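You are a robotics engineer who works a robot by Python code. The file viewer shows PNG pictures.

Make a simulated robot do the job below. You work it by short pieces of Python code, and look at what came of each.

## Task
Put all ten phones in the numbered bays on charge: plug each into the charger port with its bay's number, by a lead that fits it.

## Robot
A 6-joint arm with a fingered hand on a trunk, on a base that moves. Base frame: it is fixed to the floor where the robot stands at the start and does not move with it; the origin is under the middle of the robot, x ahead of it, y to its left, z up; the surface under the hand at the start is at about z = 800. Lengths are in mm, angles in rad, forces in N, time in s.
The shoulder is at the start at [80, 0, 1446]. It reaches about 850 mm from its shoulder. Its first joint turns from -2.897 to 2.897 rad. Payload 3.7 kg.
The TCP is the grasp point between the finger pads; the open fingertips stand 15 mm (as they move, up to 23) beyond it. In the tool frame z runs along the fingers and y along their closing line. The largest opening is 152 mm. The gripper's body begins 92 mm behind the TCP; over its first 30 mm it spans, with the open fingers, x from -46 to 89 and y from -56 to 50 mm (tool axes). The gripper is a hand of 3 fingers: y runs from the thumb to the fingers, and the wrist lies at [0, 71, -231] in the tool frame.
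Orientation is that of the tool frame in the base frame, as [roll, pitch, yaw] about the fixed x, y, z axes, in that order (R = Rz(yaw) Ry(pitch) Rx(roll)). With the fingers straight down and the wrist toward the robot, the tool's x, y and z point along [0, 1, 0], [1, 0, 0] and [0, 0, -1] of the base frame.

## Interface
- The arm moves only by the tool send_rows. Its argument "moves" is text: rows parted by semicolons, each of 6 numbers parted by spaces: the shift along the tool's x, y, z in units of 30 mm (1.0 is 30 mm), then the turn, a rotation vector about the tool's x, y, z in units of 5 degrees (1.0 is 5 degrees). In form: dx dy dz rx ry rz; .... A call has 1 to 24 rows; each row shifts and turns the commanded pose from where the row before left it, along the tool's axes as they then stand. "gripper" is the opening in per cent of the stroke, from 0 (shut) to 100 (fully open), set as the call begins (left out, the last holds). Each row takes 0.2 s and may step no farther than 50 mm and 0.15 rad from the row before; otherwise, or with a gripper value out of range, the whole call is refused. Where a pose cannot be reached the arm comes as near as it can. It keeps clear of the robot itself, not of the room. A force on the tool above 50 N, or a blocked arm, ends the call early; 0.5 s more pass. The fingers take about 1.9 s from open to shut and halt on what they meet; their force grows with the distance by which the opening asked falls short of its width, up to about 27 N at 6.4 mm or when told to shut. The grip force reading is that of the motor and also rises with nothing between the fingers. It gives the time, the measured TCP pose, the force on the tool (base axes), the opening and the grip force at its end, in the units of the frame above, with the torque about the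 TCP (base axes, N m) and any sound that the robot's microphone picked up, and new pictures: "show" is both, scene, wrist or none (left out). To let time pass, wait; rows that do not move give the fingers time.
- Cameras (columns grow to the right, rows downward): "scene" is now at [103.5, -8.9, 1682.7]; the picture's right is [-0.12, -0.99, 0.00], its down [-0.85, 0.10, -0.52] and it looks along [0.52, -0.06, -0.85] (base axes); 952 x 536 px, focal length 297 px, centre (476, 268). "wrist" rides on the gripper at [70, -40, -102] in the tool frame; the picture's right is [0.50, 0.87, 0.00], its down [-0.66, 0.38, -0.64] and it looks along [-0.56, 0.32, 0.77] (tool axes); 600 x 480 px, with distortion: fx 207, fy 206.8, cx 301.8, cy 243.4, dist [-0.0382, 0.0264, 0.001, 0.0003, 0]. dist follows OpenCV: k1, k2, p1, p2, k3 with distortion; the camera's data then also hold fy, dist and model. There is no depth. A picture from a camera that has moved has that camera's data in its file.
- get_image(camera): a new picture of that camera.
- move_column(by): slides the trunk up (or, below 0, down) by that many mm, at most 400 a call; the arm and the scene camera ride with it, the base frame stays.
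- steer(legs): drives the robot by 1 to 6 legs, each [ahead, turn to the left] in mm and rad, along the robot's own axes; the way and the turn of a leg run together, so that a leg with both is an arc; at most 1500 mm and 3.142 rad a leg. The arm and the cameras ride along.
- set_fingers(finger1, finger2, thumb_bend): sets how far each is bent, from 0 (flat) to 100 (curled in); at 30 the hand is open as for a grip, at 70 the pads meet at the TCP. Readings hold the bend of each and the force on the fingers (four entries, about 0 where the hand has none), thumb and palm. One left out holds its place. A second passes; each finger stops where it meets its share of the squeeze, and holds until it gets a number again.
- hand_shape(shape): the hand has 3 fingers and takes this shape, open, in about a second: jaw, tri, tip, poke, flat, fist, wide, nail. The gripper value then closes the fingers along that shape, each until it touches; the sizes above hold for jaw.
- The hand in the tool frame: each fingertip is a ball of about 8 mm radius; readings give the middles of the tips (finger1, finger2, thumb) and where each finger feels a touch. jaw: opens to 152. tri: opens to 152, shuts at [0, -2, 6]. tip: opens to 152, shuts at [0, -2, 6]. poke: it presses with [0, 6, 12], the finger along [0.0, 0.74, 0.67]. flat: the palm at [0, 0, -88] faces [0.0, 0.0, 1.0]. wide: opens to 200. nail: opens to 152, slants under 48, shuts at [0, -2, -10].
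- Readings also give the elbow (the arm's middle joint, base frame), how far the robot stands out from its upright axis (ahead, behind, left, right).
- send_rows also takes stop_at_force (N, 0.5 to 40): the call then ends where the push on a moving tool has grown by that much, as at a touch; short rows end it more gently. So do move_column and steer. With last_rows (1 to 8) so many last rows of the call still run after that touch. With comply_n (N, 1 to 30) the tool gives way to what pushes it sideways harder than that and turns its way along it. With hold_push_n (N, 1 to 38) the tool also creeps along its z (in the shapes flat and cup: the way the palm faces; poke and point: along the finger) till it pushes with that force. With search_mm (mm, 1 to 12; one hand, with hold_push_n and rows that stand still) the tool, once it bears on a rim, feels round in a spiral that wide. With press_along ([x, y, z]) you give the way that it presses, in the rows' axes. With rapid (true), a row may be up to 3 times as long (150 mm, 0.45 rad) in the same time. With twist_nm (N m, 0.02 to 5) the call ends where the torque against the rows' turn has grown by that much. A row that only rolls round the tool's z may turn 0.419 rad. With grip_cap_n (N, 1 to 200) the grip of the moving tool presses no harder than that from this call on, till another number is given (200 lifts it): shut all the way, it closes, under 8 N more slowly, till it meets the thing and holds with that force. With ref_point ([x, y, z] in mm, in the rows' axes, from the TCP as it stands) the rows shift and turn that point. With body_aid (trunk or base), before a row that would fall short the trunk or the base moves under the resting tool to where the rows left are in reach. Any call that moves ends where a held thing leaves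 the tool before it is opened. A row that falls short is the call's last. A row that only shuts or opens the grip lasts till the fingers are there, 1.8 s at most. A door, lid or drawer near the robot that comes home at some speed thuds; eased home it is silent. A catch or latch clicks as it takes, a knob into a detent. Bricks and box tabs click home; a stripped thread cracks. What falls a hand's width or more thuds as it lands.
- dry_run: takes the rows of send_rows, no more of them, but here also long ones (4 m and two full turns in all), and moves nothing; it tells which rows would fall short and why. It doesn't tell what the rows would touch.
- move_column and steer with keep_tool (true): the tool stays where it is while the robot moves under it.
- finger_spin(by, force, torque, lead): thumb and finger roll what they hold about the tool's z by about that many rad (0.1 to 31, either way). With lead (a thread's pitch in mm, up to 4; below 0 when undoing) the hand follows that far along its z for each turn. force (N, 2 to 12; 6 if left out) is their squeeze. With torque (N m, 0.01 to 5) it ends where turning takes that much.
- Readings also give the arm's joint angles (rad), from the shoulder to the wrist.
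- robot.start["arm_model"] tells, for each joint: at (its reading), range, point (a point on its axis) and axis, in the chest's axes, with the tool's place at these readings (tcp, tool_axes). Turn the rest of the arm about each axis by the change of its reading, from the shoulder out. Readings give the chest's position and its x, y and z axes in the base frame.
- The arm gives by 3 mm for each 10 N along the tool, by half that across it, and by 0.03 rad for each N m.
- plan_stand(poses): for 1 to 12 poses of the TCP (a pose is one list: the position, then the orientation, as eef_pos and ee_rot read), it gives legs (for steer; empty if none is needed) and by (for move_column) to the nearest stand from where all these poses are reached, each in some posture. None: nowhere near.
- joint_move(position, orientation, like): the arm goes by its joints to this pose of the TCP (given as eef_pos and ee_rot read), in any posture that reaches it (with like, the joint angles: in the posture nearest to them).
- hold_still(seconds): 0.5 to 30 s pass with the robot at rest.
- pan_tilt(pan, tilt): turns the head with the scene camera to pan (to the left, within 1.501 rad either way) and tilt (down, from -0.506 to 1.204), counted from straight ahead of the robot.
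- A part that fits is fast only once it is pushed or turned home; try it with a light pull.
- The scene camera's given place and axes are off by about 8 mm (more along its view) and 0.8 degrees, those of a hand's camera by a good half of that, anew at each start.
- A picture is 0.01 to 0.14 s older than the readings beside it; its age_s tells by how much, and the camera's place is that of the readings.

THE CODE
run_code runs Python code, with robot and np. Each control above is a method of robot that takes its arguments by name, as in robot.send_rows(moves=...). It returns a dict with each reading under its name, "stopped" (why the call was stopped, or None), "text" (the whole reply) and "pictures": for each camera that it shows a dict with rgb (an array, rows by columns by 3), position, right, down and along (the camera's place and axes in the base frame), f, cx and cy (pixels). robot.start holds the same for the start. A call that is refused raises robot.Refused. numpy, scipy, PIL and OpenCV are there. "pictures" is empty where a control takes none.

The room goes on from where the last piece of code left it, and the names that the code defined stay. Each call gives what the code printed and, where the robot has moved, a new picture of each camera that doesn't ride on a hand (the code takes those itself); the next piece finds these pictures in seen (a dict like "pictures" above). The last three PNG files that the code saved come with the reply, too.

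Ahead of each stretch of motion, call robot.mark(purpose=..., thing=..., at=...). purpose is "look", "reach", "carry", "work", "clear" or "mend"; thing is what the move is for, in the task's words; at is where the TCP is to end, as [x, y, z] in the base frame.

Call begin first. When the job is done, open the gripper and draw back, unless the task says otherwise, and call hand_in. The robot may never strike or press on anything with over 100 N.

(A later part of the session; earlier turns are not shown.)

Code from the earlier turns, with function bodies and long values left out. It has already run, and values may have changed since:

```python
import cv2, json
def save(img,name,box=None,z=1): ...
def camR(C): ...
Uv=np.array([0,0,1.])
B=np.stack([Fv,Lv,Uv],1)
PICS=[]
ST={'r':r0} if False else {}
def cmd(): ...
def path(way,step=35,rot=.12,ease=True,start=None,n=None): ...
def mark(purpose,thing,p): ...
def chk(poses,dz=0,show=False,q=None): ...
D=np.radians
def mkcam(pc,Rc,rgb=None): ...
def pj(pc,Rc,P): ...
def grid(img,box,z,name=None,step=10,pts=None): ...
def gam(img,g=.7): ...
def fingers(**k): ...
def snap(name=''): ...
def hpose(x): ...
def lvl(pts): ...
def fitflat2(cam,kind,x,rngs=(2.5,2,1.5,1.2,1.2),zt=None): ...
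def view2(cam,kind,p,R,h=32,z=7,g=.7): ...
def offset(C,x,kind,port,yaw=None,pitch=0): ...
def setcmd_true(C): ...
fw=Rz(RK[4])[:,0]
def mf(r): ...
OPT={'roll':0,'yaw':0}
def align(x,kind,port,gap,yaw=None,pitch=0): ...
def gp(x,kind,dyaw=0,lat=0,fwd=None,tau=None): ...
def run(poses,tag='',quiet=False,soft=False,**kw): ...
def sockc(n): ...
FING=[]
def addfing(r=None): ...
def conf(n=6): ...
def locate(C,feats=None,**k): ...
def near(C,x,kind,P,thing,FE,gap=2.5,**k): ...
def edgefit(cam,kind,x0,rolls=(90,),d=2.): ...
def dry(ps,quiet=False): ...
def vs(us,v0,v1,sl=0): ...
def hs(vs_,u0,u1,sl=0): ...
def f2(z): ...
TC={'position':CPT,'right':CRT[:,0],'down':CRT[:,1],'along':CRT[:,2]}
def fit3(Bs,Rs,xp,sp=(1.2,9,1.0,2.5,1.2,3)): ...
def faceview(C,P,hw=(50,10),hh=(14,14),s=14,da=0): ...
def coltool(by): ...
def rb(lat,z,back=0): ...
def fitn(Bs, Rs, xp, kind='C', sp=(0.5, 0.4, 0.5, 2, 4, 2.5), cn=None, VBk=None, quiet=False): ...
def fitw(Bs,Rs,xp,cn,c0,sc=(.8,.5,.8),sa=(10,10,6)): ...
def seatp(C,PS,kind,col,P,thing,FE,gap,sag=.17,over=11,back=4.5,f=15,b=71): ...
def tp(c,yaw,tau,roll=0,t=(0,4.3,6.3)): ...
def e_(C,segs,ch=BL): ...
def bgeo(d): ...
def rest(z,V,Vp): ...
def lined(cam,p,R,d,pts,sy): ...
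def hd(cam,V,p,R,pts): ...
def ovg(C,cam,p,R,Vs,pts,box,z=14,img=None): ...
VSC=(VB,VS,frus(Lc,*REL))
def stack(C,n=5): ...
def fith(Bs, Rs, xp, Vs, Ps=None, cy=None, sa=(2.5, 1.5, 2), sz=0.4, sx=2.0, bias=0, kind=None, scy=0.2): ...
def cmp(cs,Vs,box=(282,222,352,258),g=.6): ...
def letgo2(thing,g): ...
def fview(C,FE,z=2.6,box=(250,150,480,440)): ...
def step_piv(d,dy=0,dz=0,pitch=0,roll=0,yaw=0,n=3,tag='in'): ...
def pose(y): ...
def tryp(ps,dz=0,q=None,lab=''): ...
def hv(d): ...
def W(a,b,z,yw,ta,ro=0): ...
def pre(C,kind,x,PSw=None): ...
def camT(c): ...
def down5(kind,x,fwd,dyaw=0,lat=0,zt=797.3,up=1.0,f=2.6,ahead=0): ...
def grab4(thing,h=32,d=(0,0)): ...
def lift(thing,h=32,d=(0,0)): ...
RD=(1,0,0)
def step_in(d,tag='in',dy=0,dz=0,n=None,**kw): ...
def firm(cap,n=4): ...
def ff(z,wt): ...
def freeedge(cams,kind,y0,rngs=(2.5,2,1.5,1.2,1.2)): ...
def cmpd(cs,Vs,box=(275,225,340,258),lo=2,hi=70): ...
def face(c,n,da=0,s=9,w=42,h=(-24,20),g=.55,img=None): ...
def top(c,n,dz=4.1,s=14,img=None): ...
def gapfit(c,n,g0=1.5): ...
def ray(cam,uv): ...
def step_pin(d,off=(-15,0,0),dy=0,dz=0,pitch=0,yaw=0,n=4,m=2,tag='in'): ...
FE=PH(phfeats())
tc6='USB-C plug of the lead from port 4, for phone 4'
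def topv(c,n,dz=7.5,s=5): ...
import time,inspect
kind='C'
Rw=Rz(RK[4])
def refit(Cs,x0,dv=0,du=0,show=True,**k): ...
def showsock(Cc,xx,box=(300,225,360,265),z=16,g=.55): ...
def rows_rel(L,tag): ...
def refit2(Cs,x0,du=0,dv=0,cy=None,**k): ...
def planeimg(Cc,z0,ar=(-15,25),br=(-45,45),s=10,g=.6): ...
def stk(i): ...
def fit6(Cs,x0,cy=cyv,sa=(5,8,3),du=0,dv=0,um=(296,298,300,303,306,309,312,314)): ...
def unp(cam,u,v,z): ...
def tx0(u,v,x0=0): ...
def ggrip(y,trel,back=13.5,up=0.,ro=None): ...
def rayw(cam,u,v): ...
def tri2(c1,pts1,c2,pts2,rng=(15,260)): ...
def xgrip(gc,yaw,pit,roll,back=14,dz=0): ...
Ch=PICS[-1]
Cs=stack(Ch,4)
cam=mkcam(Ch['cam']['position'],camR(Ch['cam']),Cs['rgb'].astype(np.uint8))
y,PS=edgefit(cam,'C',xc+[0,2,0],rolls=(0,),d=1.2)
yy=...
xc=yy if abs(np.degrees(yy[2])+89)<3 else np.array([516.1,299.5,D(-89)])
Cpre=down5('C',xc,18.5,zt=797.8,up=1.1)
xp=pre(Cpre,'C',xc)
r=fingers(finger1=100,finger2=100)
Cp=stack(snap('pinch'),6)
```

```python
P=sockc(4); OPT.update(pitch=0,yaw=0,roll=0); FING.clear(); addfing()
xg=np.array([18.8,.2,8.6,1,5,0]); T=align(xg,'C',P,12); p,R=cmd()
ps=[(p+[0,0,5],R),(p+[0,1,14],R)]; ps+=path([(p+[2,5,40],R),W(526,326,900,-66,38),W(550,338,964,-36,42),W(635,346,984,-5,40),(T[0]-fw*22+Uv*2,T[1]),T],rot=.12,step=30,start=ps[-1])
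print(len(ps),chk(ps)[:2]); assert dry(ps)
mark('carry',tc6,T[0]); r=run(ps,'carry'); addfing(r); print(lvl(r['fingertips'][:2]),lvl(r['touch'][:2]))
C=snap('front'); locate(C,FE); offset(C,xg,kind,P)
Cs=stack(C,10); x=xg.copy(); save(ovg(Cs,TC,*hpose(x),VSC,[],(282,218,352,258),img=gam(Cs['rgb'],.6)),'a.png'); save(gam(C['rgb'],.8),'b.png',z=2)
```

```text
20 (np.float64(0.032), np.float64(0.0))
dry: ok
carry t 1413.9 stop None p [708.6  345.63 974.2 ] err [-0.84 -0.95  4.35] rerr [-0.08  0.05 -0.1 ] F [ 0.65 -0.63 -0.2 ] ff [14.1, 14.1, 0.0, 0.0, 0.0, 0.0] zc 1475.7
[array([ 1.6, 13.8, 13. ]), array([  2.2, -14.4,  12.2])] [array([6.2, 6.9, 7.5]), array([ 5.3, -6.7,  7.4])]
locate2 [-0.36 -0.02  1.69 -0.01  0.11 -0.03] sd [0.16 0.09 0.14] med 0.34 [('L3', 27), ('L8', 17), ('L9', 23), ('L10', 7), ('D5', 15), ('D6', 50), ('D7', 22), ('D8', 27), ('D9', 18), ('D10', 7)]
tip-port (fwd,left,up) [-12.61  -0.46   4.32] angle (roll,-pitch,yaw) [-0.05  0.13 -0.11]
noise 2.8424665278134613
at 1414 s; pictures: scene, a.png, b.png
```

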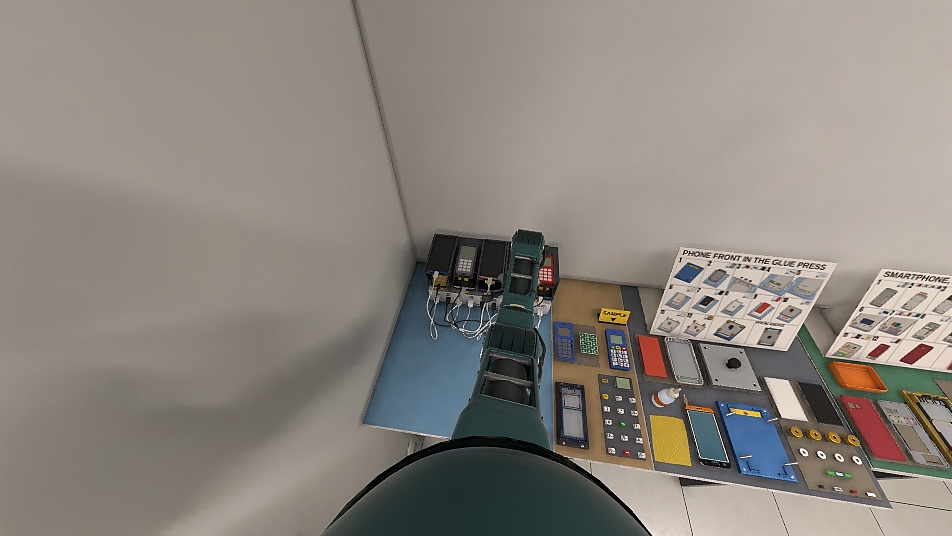

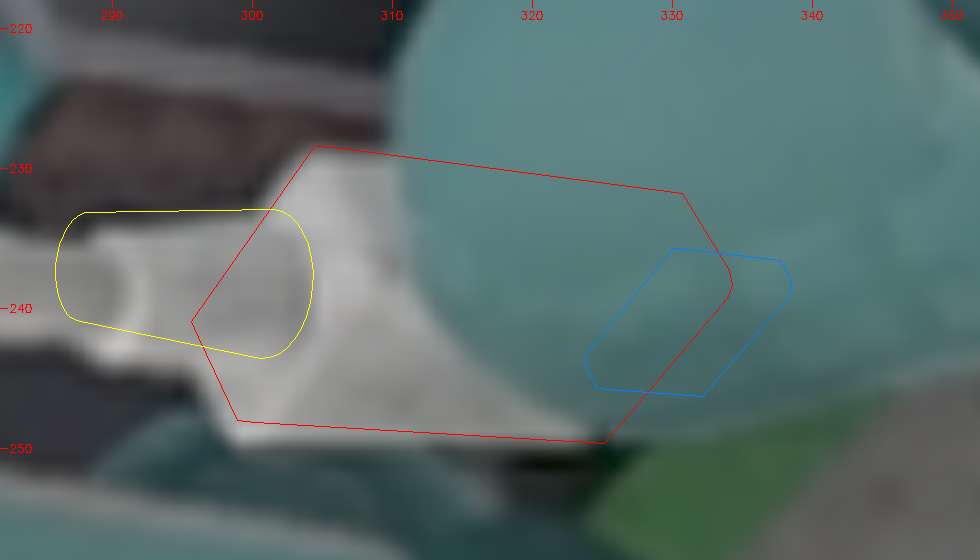

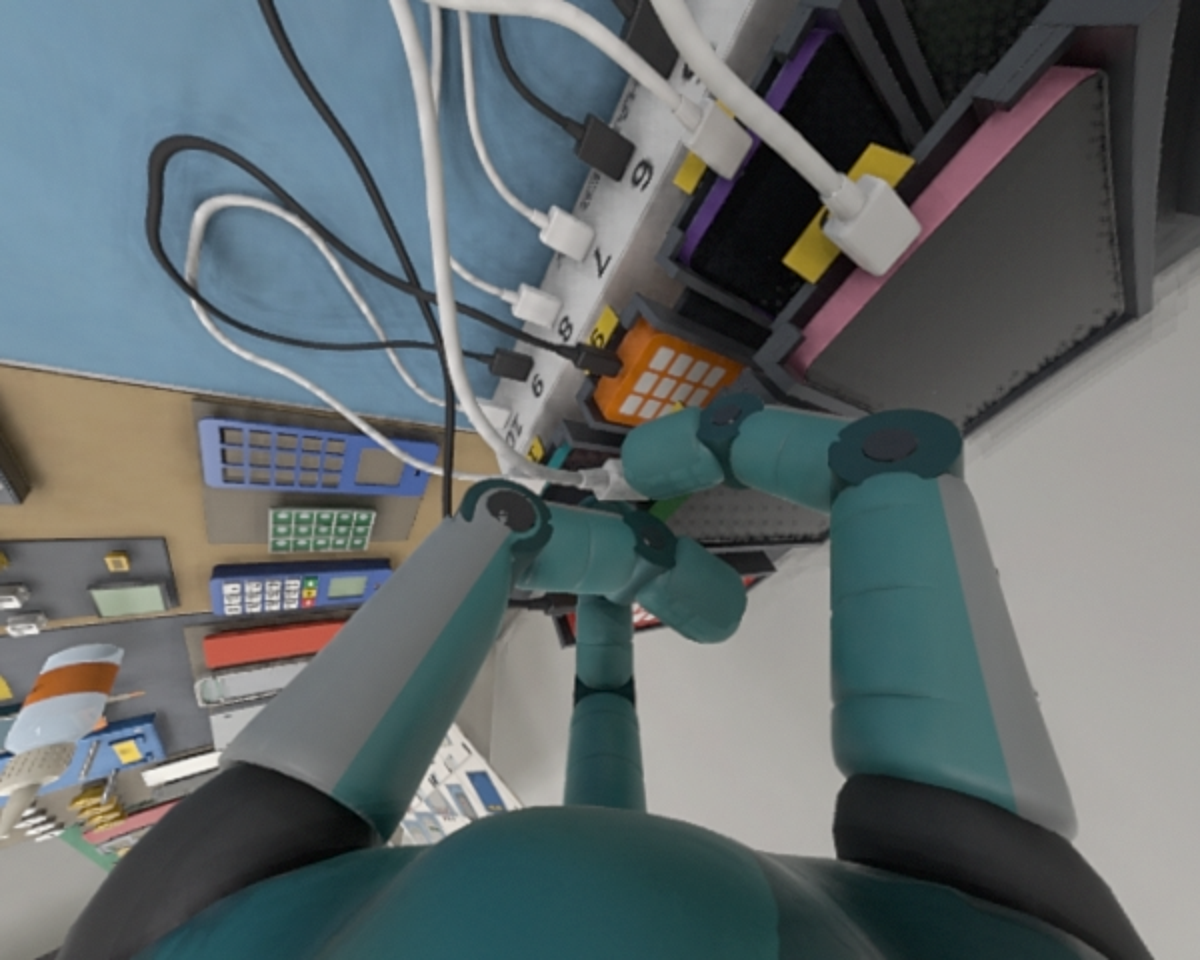

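```python
Cs=stack(C,12); Cfr=Cs
def fit7(Cs,x0,cy,sa=(5,8,3),du=0,dv=0,corner=True,show=True):
    Bs=np.r_[e_(Cs,vs([305+du,306.5+du,308+du*.6],225+dv*.4,232+dv*.4),RD),e_(Cs,hs([230.3+dv*.6,231.8+dv*.6],297+du,306+du),RD),e_(Cs,vs([300+du,302+du,305,308,311,314,317,320,322],253.5+dv*.3,247+dv*.3),RD),e_(Cs,hs([246+dv*.8,247.8+dv*.8],293+du,301+du),RD)]
    if corner: Bs=np.r_[Bs,e_(Cs,hs([249.2],327+du,321+du),RD)]
    Rs=np.r_[e_(Cs,vs([291+du,293+du,296+du,298.5+du],231+dv,237+dv),RD),e_(Cs,vs([290+du,292+du,294+du],247+dv,241+dv),RD)]
    y=fith(Bs,Rs,x0,VSC,cy=cy,sa=sa,bias=.4,sx=1.5,sz=.7,scy=.2); offset(Cs,y,kind,P)
    if show: save(ovg(Cs,TC,*hpose(y),VSC,np.r_[Bs,Rs],(280,220,350,256),img=gam(Cs['rgb'],.6)),'a.png')
    return y
print(conf()); cyn=np.array([6.2,-.05,7.2]); x0=np.array([18.8,.1,7.9,.8,2,0])
for sy in(5,1): xf=fit7(Cs,x0,cyn,sa=(sy,8,2.5),corner=False)
save(grid(gam(Cs['rgb'],.9),(280,220,350,256),14),'b.png')
```

```text
noise 2.626103204574395
(array([ 6.08, -0.1 ,  7.2 ]), np.float64(0.165))
[18.17  0.21  8.13  1.39  1.81  0.3   0.44] tip [24.47  0.36  8.33] [0.31 0.61 0.59] was [25.1   0.19  8.12] [-0.1  0.   0.1  0.  -0.  -0.  -0.1 -0.  -0.   0.  -0.1  0.   0.   0.1  0.1 -0.  -0.1 -0.2  0.1  0.2  0.1 -0.1  0.1] [ 0.4  0.1 -0.4  0.1 -0.   0.1  0.2]
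tip-port (fwd,left,up) [-13.29  -0.4    3.56] angle (roll,-pitch,yaw) [0.27 3.32 0.27]
[18.13  0.11  8.04  0.95  1.4   0.22  0.43] tip [24.42  0.22  8.19] [0.28 0.35 0.37] was [25.1   0.19  8.12] [-0.1 -0.   0.1  0.  -0.  -0.  -0.1 -0.  -0.   0.  -0.1  0.   0.   0.2  0.  -0.  -0.1 -0.2  0.1  0.2  0.2 -0.1  0.1] [ 0.4  0.2 -0.4  0.1 -0.1  0.1  0.2]
tip-port (fwd,left,up) [-13.35  -0.54   3.43] angle (roll,-pitch,yaw) [ 0.17  3.73 -0.17]
at 1414 s; pictures: a.png, b.png
```

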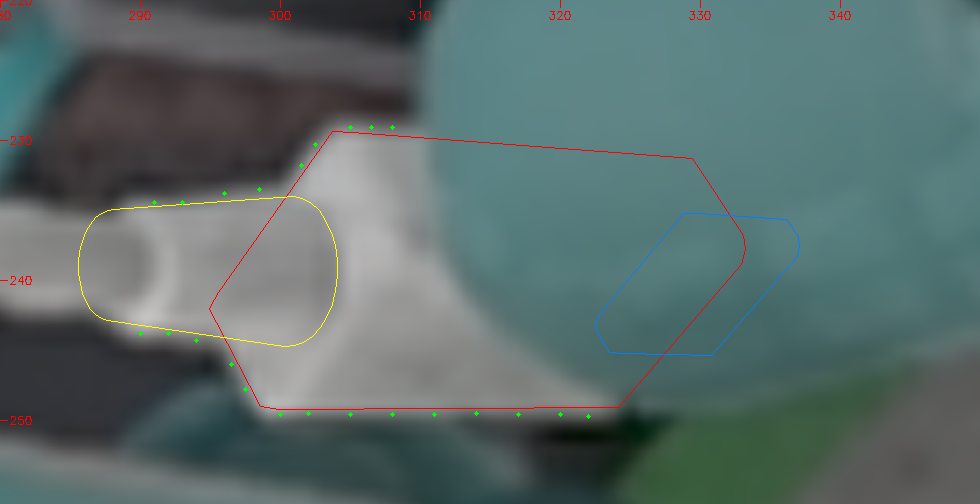

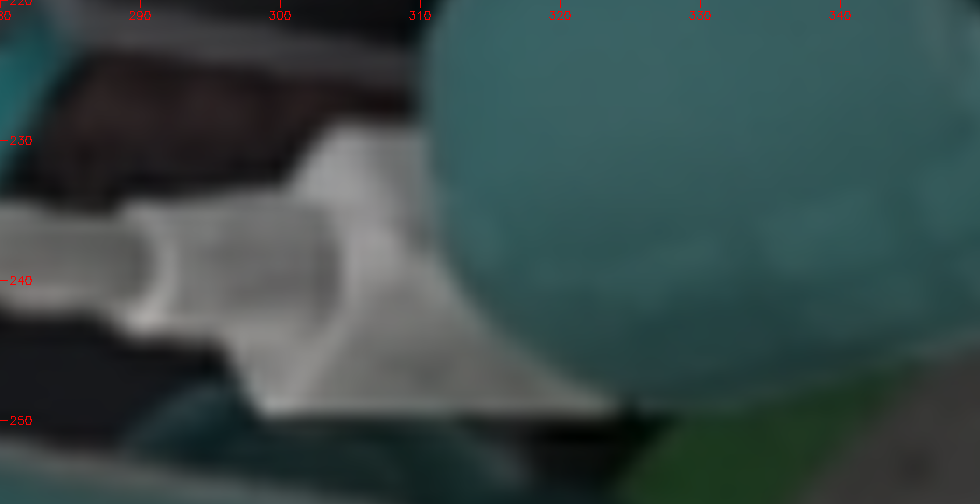

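```python
x=np.array([18.15,.15,8.08,1.1,1.55,.25]); P0=sockc(4); P=P0+Rw@[0,-.25,-.6]; OPT.update(pitch=-.7,yaw=-.5,roll=0)
print(chk([align(x,'C',P,g) for g in(8,2.5,-5.5)])[:2])
C=near(C,x,kind,P,tc6,FE); print(mf(ST['r']),ST['r']['finger forces'])
C1=stack(C,8); cmp((Cfr,C1),VSC,box=(280,220,350,256))
```

```text
(np.float64(0.164), np.float64(0.0))
locate2 [-0.38 -0.14  0.19  0.06  0.13 -0.02] sd [0.15 0.08 0.13] med 0.35 [('L3', 27), ('L8', 17), ('L9', 22), ('L10', 7), ('D5', 18), ('D6', 51), ('D7', 31), ('D8', 30), ('D9', 19), ('D10', 6)]
tip-port (fwd,left,up) [-1.94 -0.36  0.44] angle (roll,-pitch,yaw) [ 0.07  0.78 -0.52]
[0.35 0.62 0.2 ] [14.1, 14.1, 0.0, 0.0, 0.1, 0.0]
noise 6.360541807212324
at 1415 s; pictures: scene, a.png
```

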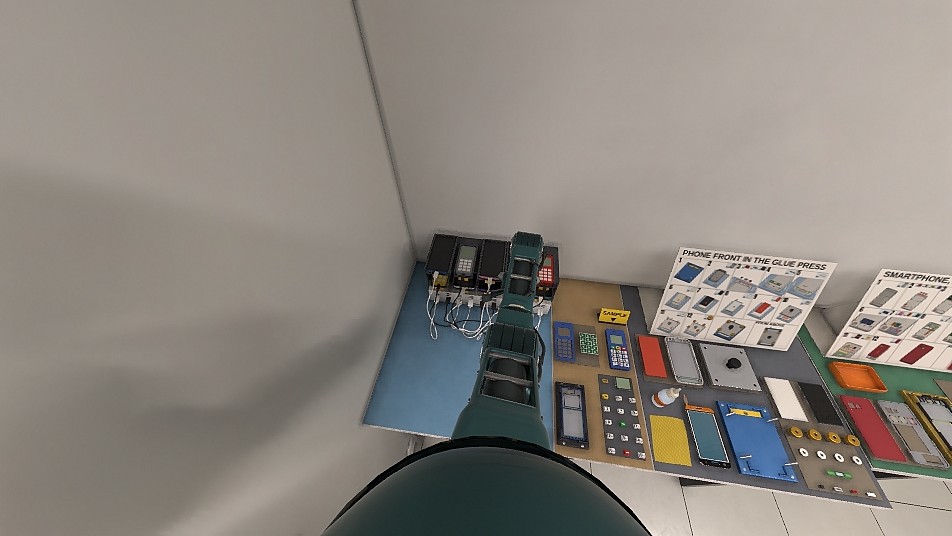

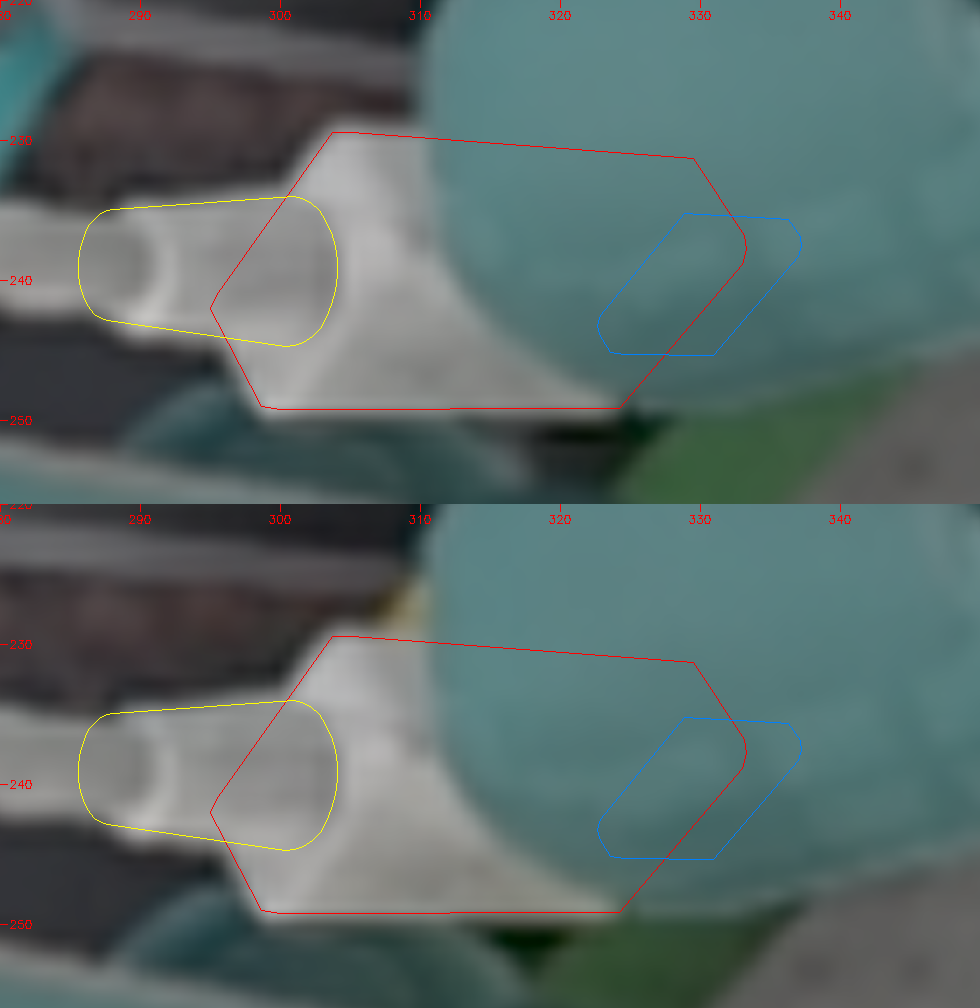

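```python
setcmd_true(C); d=(.35,-.45); L=[(.7,.3,-.4)]+[(s,*d) for s in(1.5,2.3,3.1,3.9,4.7)]+[(4.7,*d)]*3
C=rows_rel(L,'in'); C2=stack(C,8); cmp((C1,C2),VSC,box=(280,220,350,256))
```

```text
F [-2.2   0.37 -0.17] T [ 0.01 -0.04  0.05] acts at y,z [23. 19.]
None [15.6, 15.4] [73.0, 72.0] [array([6.1, 4.8, 8.1]), array([ 6.2, -6.4,  7.4])] [array([ 0.5, 14. , 13.2]), array([  2.2, -14.4,  12.2])]
tip-port (fwd,left,up) [1.1  0.05 0.82] angle (roll,-pitch,yaw) [ 0.08  0.66 -0.47]
noise 1.1279839238841565
at 1417 s; pictures: scene, a.png
```

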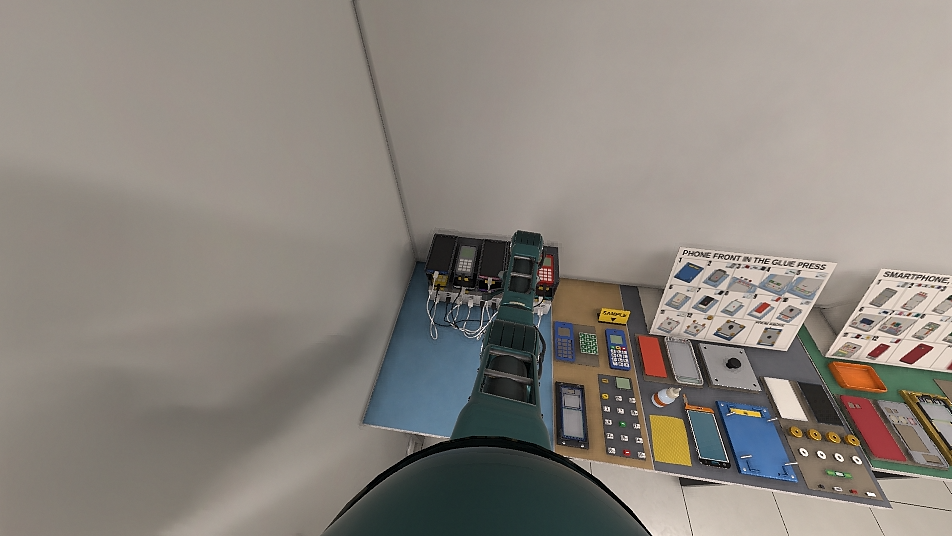

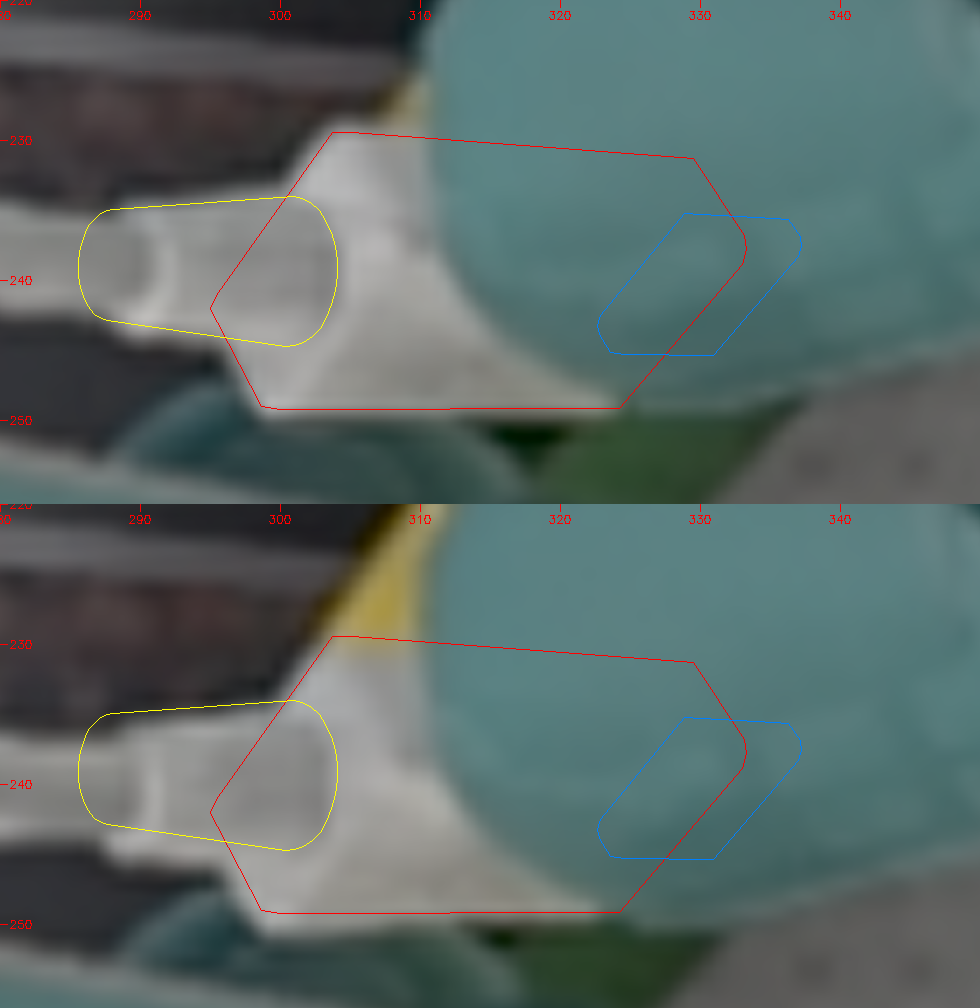

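```python
def fit8(Cs,x0,cy,sa=(2,8,2.5),du=0,dv=0,top=True,um=(305,308,311,314,317,320)):
    Bs=np.r_[e_(Cs,vs([300+du,302+du,*um],254+dv*.2,247.5+dv*.2),RD),e_(Cs,hs([246+dv*.8,247.8+dv*.8],293+du,301+du),RD)]
    if top: Bs=np.r_[Bs,e_(Cs,vs([305+du,306.5+du,308+du*.6],226+dv*.6,233+dv*.6),(0,0,1)),e_(Cs,hs([230.5+dv*.9,232+dv*.9],297+du,306+du),(0,0,1))]
    Rs=np.r_[e_(Cs,vs([291+du,293+du,296+du,298.5+du],231+dv,237.5+dv),(0,0,1)),e_(Cs,vs([290+du,292+du,294+du],247.5+dv,241+dv),RD)]
    y=fith(Bs,Rs,x0,VSC,cy=cy,sa=sa,bias=.42,sx=1.5,sz=.5,scy=.25); Ps=P; offset(Cs,y,kind,P0)
    save(ovg(Cs,TC,*hpose(y),VSC,np.r_[Bs,Rs],(280,220,350,256),img=gam(Cs['rgb'],.6)),'a.png'); return y
xb=fit8(C2,x,np.array([6,-.4,7.6]),dv=1.6,du=-.3)
```

```text
[18.02  0.04  7.72  2.28 -0.19  1.19  0.44] tip [24.32  0.29  7.7 ] [0.33 0.6  0.57] was [24.45  0.27  8.25] [-0.   0.2  0.3 -0.2 -0.2 -0.3  0.   0.2 -0.  -0.1 -0.  -0.3 -0.2  0.1 -0.   0.2  0.1 -0.1  0.3 -0.   0.1  0.1] [ 0.1  0.1 -0.   0.6 -0.2  0.4  0.1]
tip-port (fwd,left,up) [ 0.95 -0.18 -0.32] angle (roll,-pitch,yaw) [1.05 2.4  0.69]
at 1417 s; pictures: a.png
```

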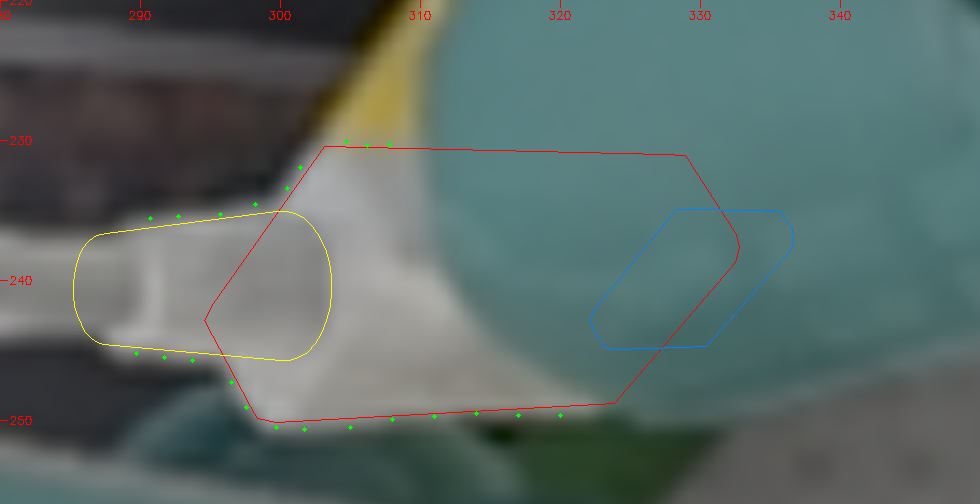

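```python
def edgeprof(Cc,Pn,z0,br,ar=(-8,8)):
    cam=Cc['cam']; a=np.arange(*ar,.1); b=np.linspace(*br,15); A_,B_=np.meshgrid(a,b,indexing='ij')
    Q=Pn+np.stack([A_,B_,np.full_like(A_,z0)],-1).reshape(-1,3)@Rw.T; uv=pj(cam['position'],camR(cam),Q).reshape(*A_.shape,2).astype(np.float32)
    return a,cv2.remap(Cc['rgb'].astype(np.float32),uv[...,0]-.5,uv[...,1]-.5,cv2.INTER_CUBIC)
ims=[]; Ps=P
for c,n in((stk(838)[0],1),(stk(845)[0],1),(stk(897)[0],3),(stk(904)[0],3),(Cfr,4),(C1,4),(C2,4)):
    P=sockc(n); im=planeimg(c,5.,ar=(-14,8),br=(-25,5),s=16,g=.6); cv2.putText(im,str(n),(5,30),0,1,(255,255,0),2); ims.append(im)
P=Ps; ims.append(ims[-1]*0); save(np.vstack([np.hstack(ims[:4]),np.hstack(ims[4:])]),'a.png')
```

```text
at 1417 s; pictures: a.png
```

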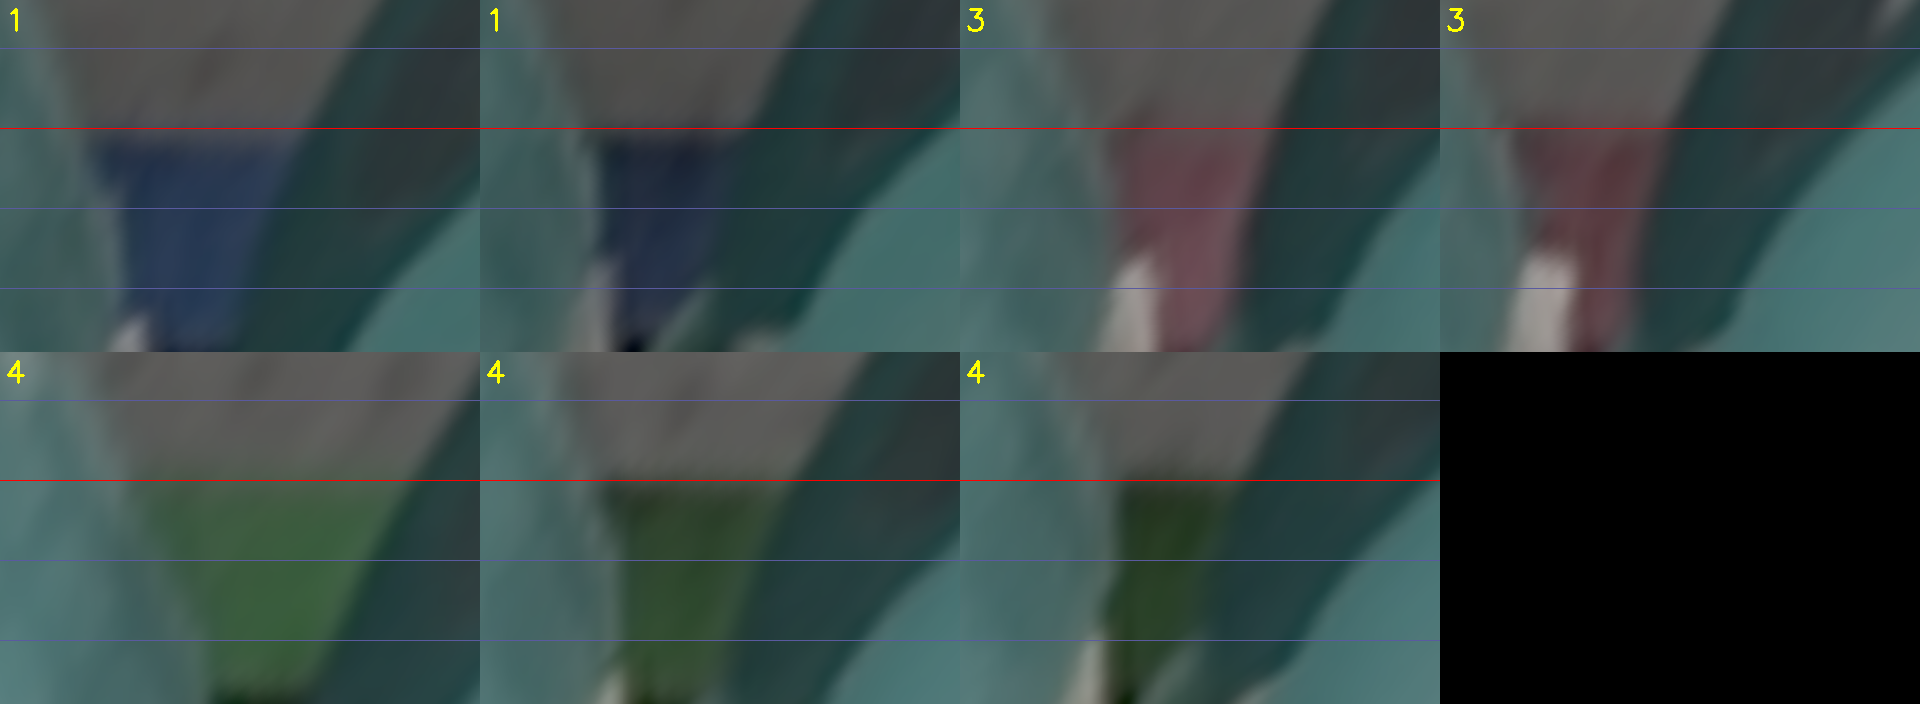

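```python
C=step_in(2.0,dy=-.15,dz=-.2,n=3); C3=stack(C,8); cmp((C2,C3),VSC,box=(280,220,350,256))
```

```text
F [-3.97 -0.86  0.12] T [-0.03 -0.06 -0.02] acts at y,z [-5. 15.]
None [16.0, 16.5] [73.0, 72.0] [array([5.7, 4.6, 7.9]), array([ 5.8, -6.7,  7.5])] [array([ 0.2, 13.5, 13.6]), array([  2.2, -14.4,  12.2])]
tip-port (fwd,left,up) [1.71 0.22 0.02] angle (roll,-pitch,yaw) [ 0.05  0.76 -0.61]
noise 1.7741604670477713
at 1419 s; pictures: scene, a.png
```

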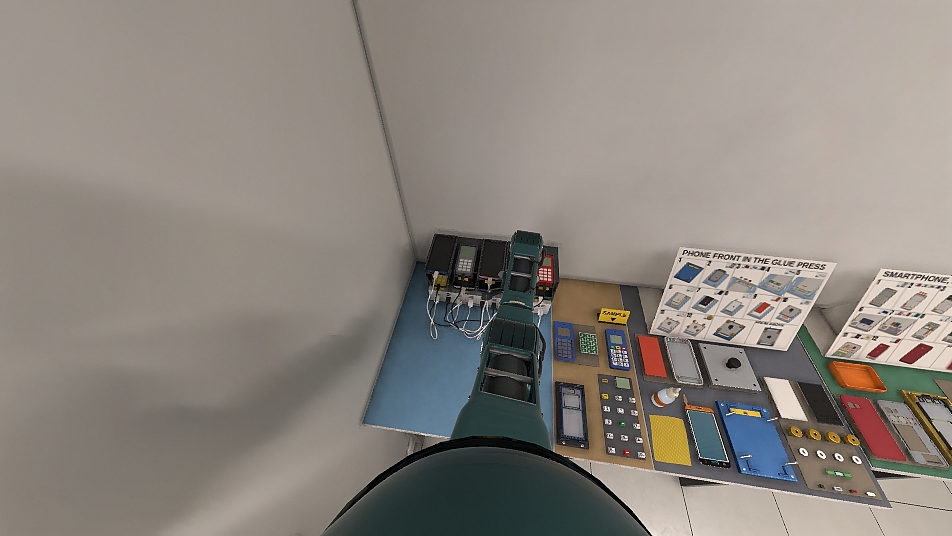

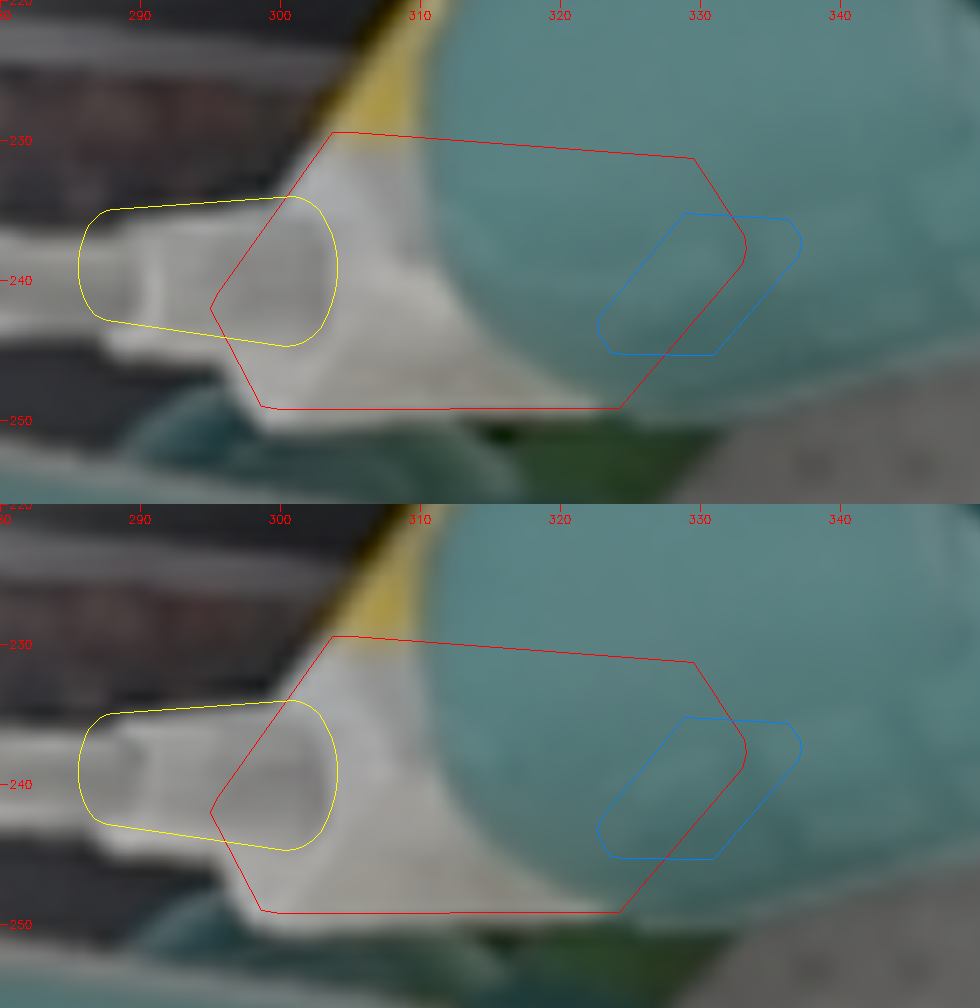

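```python
xb=fit8(C3,xb,np.array([5.8,-.7,7.6]),dv=1.6,du=-.7)
for c in(Cfr,C1,C2,C3):
    m=B.T@np.array(c['r']['eef_pos']); print(c['name'],'cam',c['T'][0].round(2),'arm',m.round(2),'diff',(c['T'][0]-m).round(2),mf(c['r']),np.round(c['r']['joint angles'],3))
print(cmd()[0]); save(np.vstack([showsock(c,xx) for c,xx in((C1,x),(C3,xb))]),'b.png')
```

```text
[18.19 -0.3   7.74  1.59  0.63  0.92  0.47] tip [24.49 -0.13  7.81] [0.32 0.57 0.56] was [24.32  0.29  7.7 ] [ 0.   0.3  0.2  0.1  0.  -0.3 -0.  -0.1  0.  -0.   0.4 -0.6 -0.1  0.  -0.   0.  -0.1  0.2  0.2  0.  -0.1 -0.1] [-0.1 -0.2  0.3 -0.3  0.1 -0.1  0.4]
tip-port (fwd,left,up) [ 1.73 -0.43 -1.01] angle (roll,-pitch,yaw) [ 0.73  1.68 -0.13]
front cam [708.81 346.17 974.24] arm [708.6  345.63 974.2 ] diff [0.2  0.54 0.04] [ 0.65 -0.63 -0.2 ] [ 0.12  0.67  0.    0.97 -0.02 -1.9  -0.08]
near cam [720.51 346.13 969.37] arm [721.64 346.8  968.9 ] diff [-1.13 -0.68  0.47] [0.35 0.62 0.2 ] [ 0.12  0.67  0.    0.94 -0.02 -1.82 -0.06]
in cam [723.57 346.49 969.7 ] arm [724.74 346.56 970.6 ] diff [-1.16 -0.07 -0.9 ] [-2.2   0.37 -0.17] [ 0.12  0.69  0.    0.91 -0.02 -1.81 -0.06]
in cam [724.18 346.71 968.95] arm [724.66 346.62 969.2 ] diff [-0.48  0.09 -0.25] [-3.97 -0.86  0.12] [ 0.11  0.7   0.    0.89 -0.02 -1.8  -0.06]
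[727.21 346.26 968.72]
at 1419 s; pictures: a.png, b.png
```

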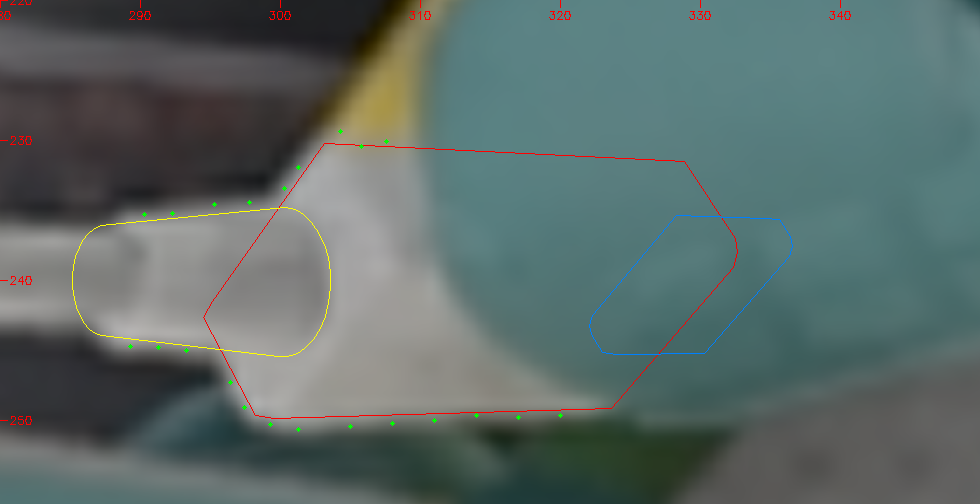

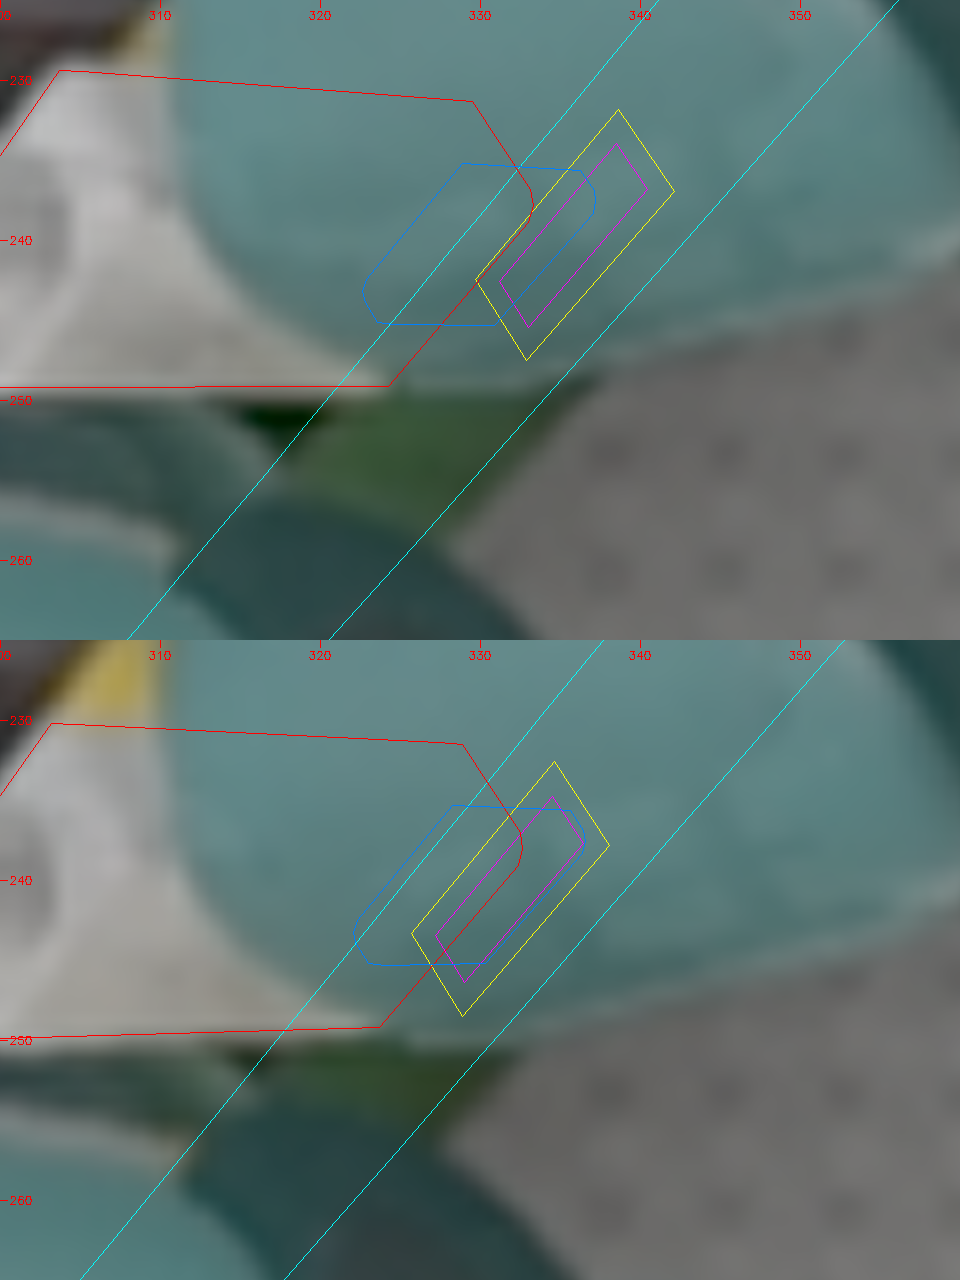

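```python
ims=[]; Ps=P
for i,n in((385,10),(386,10),(387,10),(388,10),(389,10),(593,7),(598,7),(602,7),(606,7)):
    c,m=stk(i); P=sockc(n)
    im=showsock(c,x,box=(284,222,344,258),z=10); cv2.putText(im,f"{i} F{mf(c['r'])}",(5,350),0,.7,(255,255,0),2); ims.append(im)
    print(i,(Rw.T@(c['T'][0]-P)).round(1),np.degrees(np.arccos(-c['T'][1][2,2])).round(1),lvl(c['r']['touch'][:2]))
P=P0; ims.append(showsock(C3,x,box=(284,222,344,258),z=10)); P=Ps
save(np.vstack([np.hstack([ims[k],ims[k+5]]) for k in range(5)]),'a.png')
```

```text
385 [-22.7   0.1  -7.5] 30.5 [array([6.3, 6.4, 7.1]), array([ 6.2, -6.9,  7.1])]
386 [-22.1   0.1  -7.3] 30.5 [array([6.2, 7.6, 7. ]), array([ 6.4, -4.9,  7.1])]
387 [-21.2   0.5  -6.8] 30.3 [array([6.3, 6.4, 6.5]), array([ 5.7, -4.6,  8.3])]
388 [-19.7  -0.2  -6.5] 30.3 [array([6.3, 7. , 7.3]), array([ 5.1, -4.8,  7.7])]
389 [-18.6   0.3  -7. ] 30.3 [array([6.4, 6.7, 6.9]), array([ 4.9, -4.4,  8.4])]
593 [-22.5   0.   -7.5] 30.9 [array([5.3, 5.7, 7.2]), array([ 6.4, -6.3,  7.4])]
598 [-21.5  -0.   -7.5] 30.9 [array([7. , 5.1, 6.9]), array([ 5.7, -6.1,  6.3])]
602 [-21.3  -0.   -7.5] 30.9 [array([7.2, 5.4, 6.9]), array([ 5.9, -5.8,  7.2])]
606 [-20.7  -0.1  -7.5] 30.6 [array([6.5, 6.5, 6.9]), array([ 6.6, -6.2,  6.9])]
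at 1419 s; pictures: a.png
```

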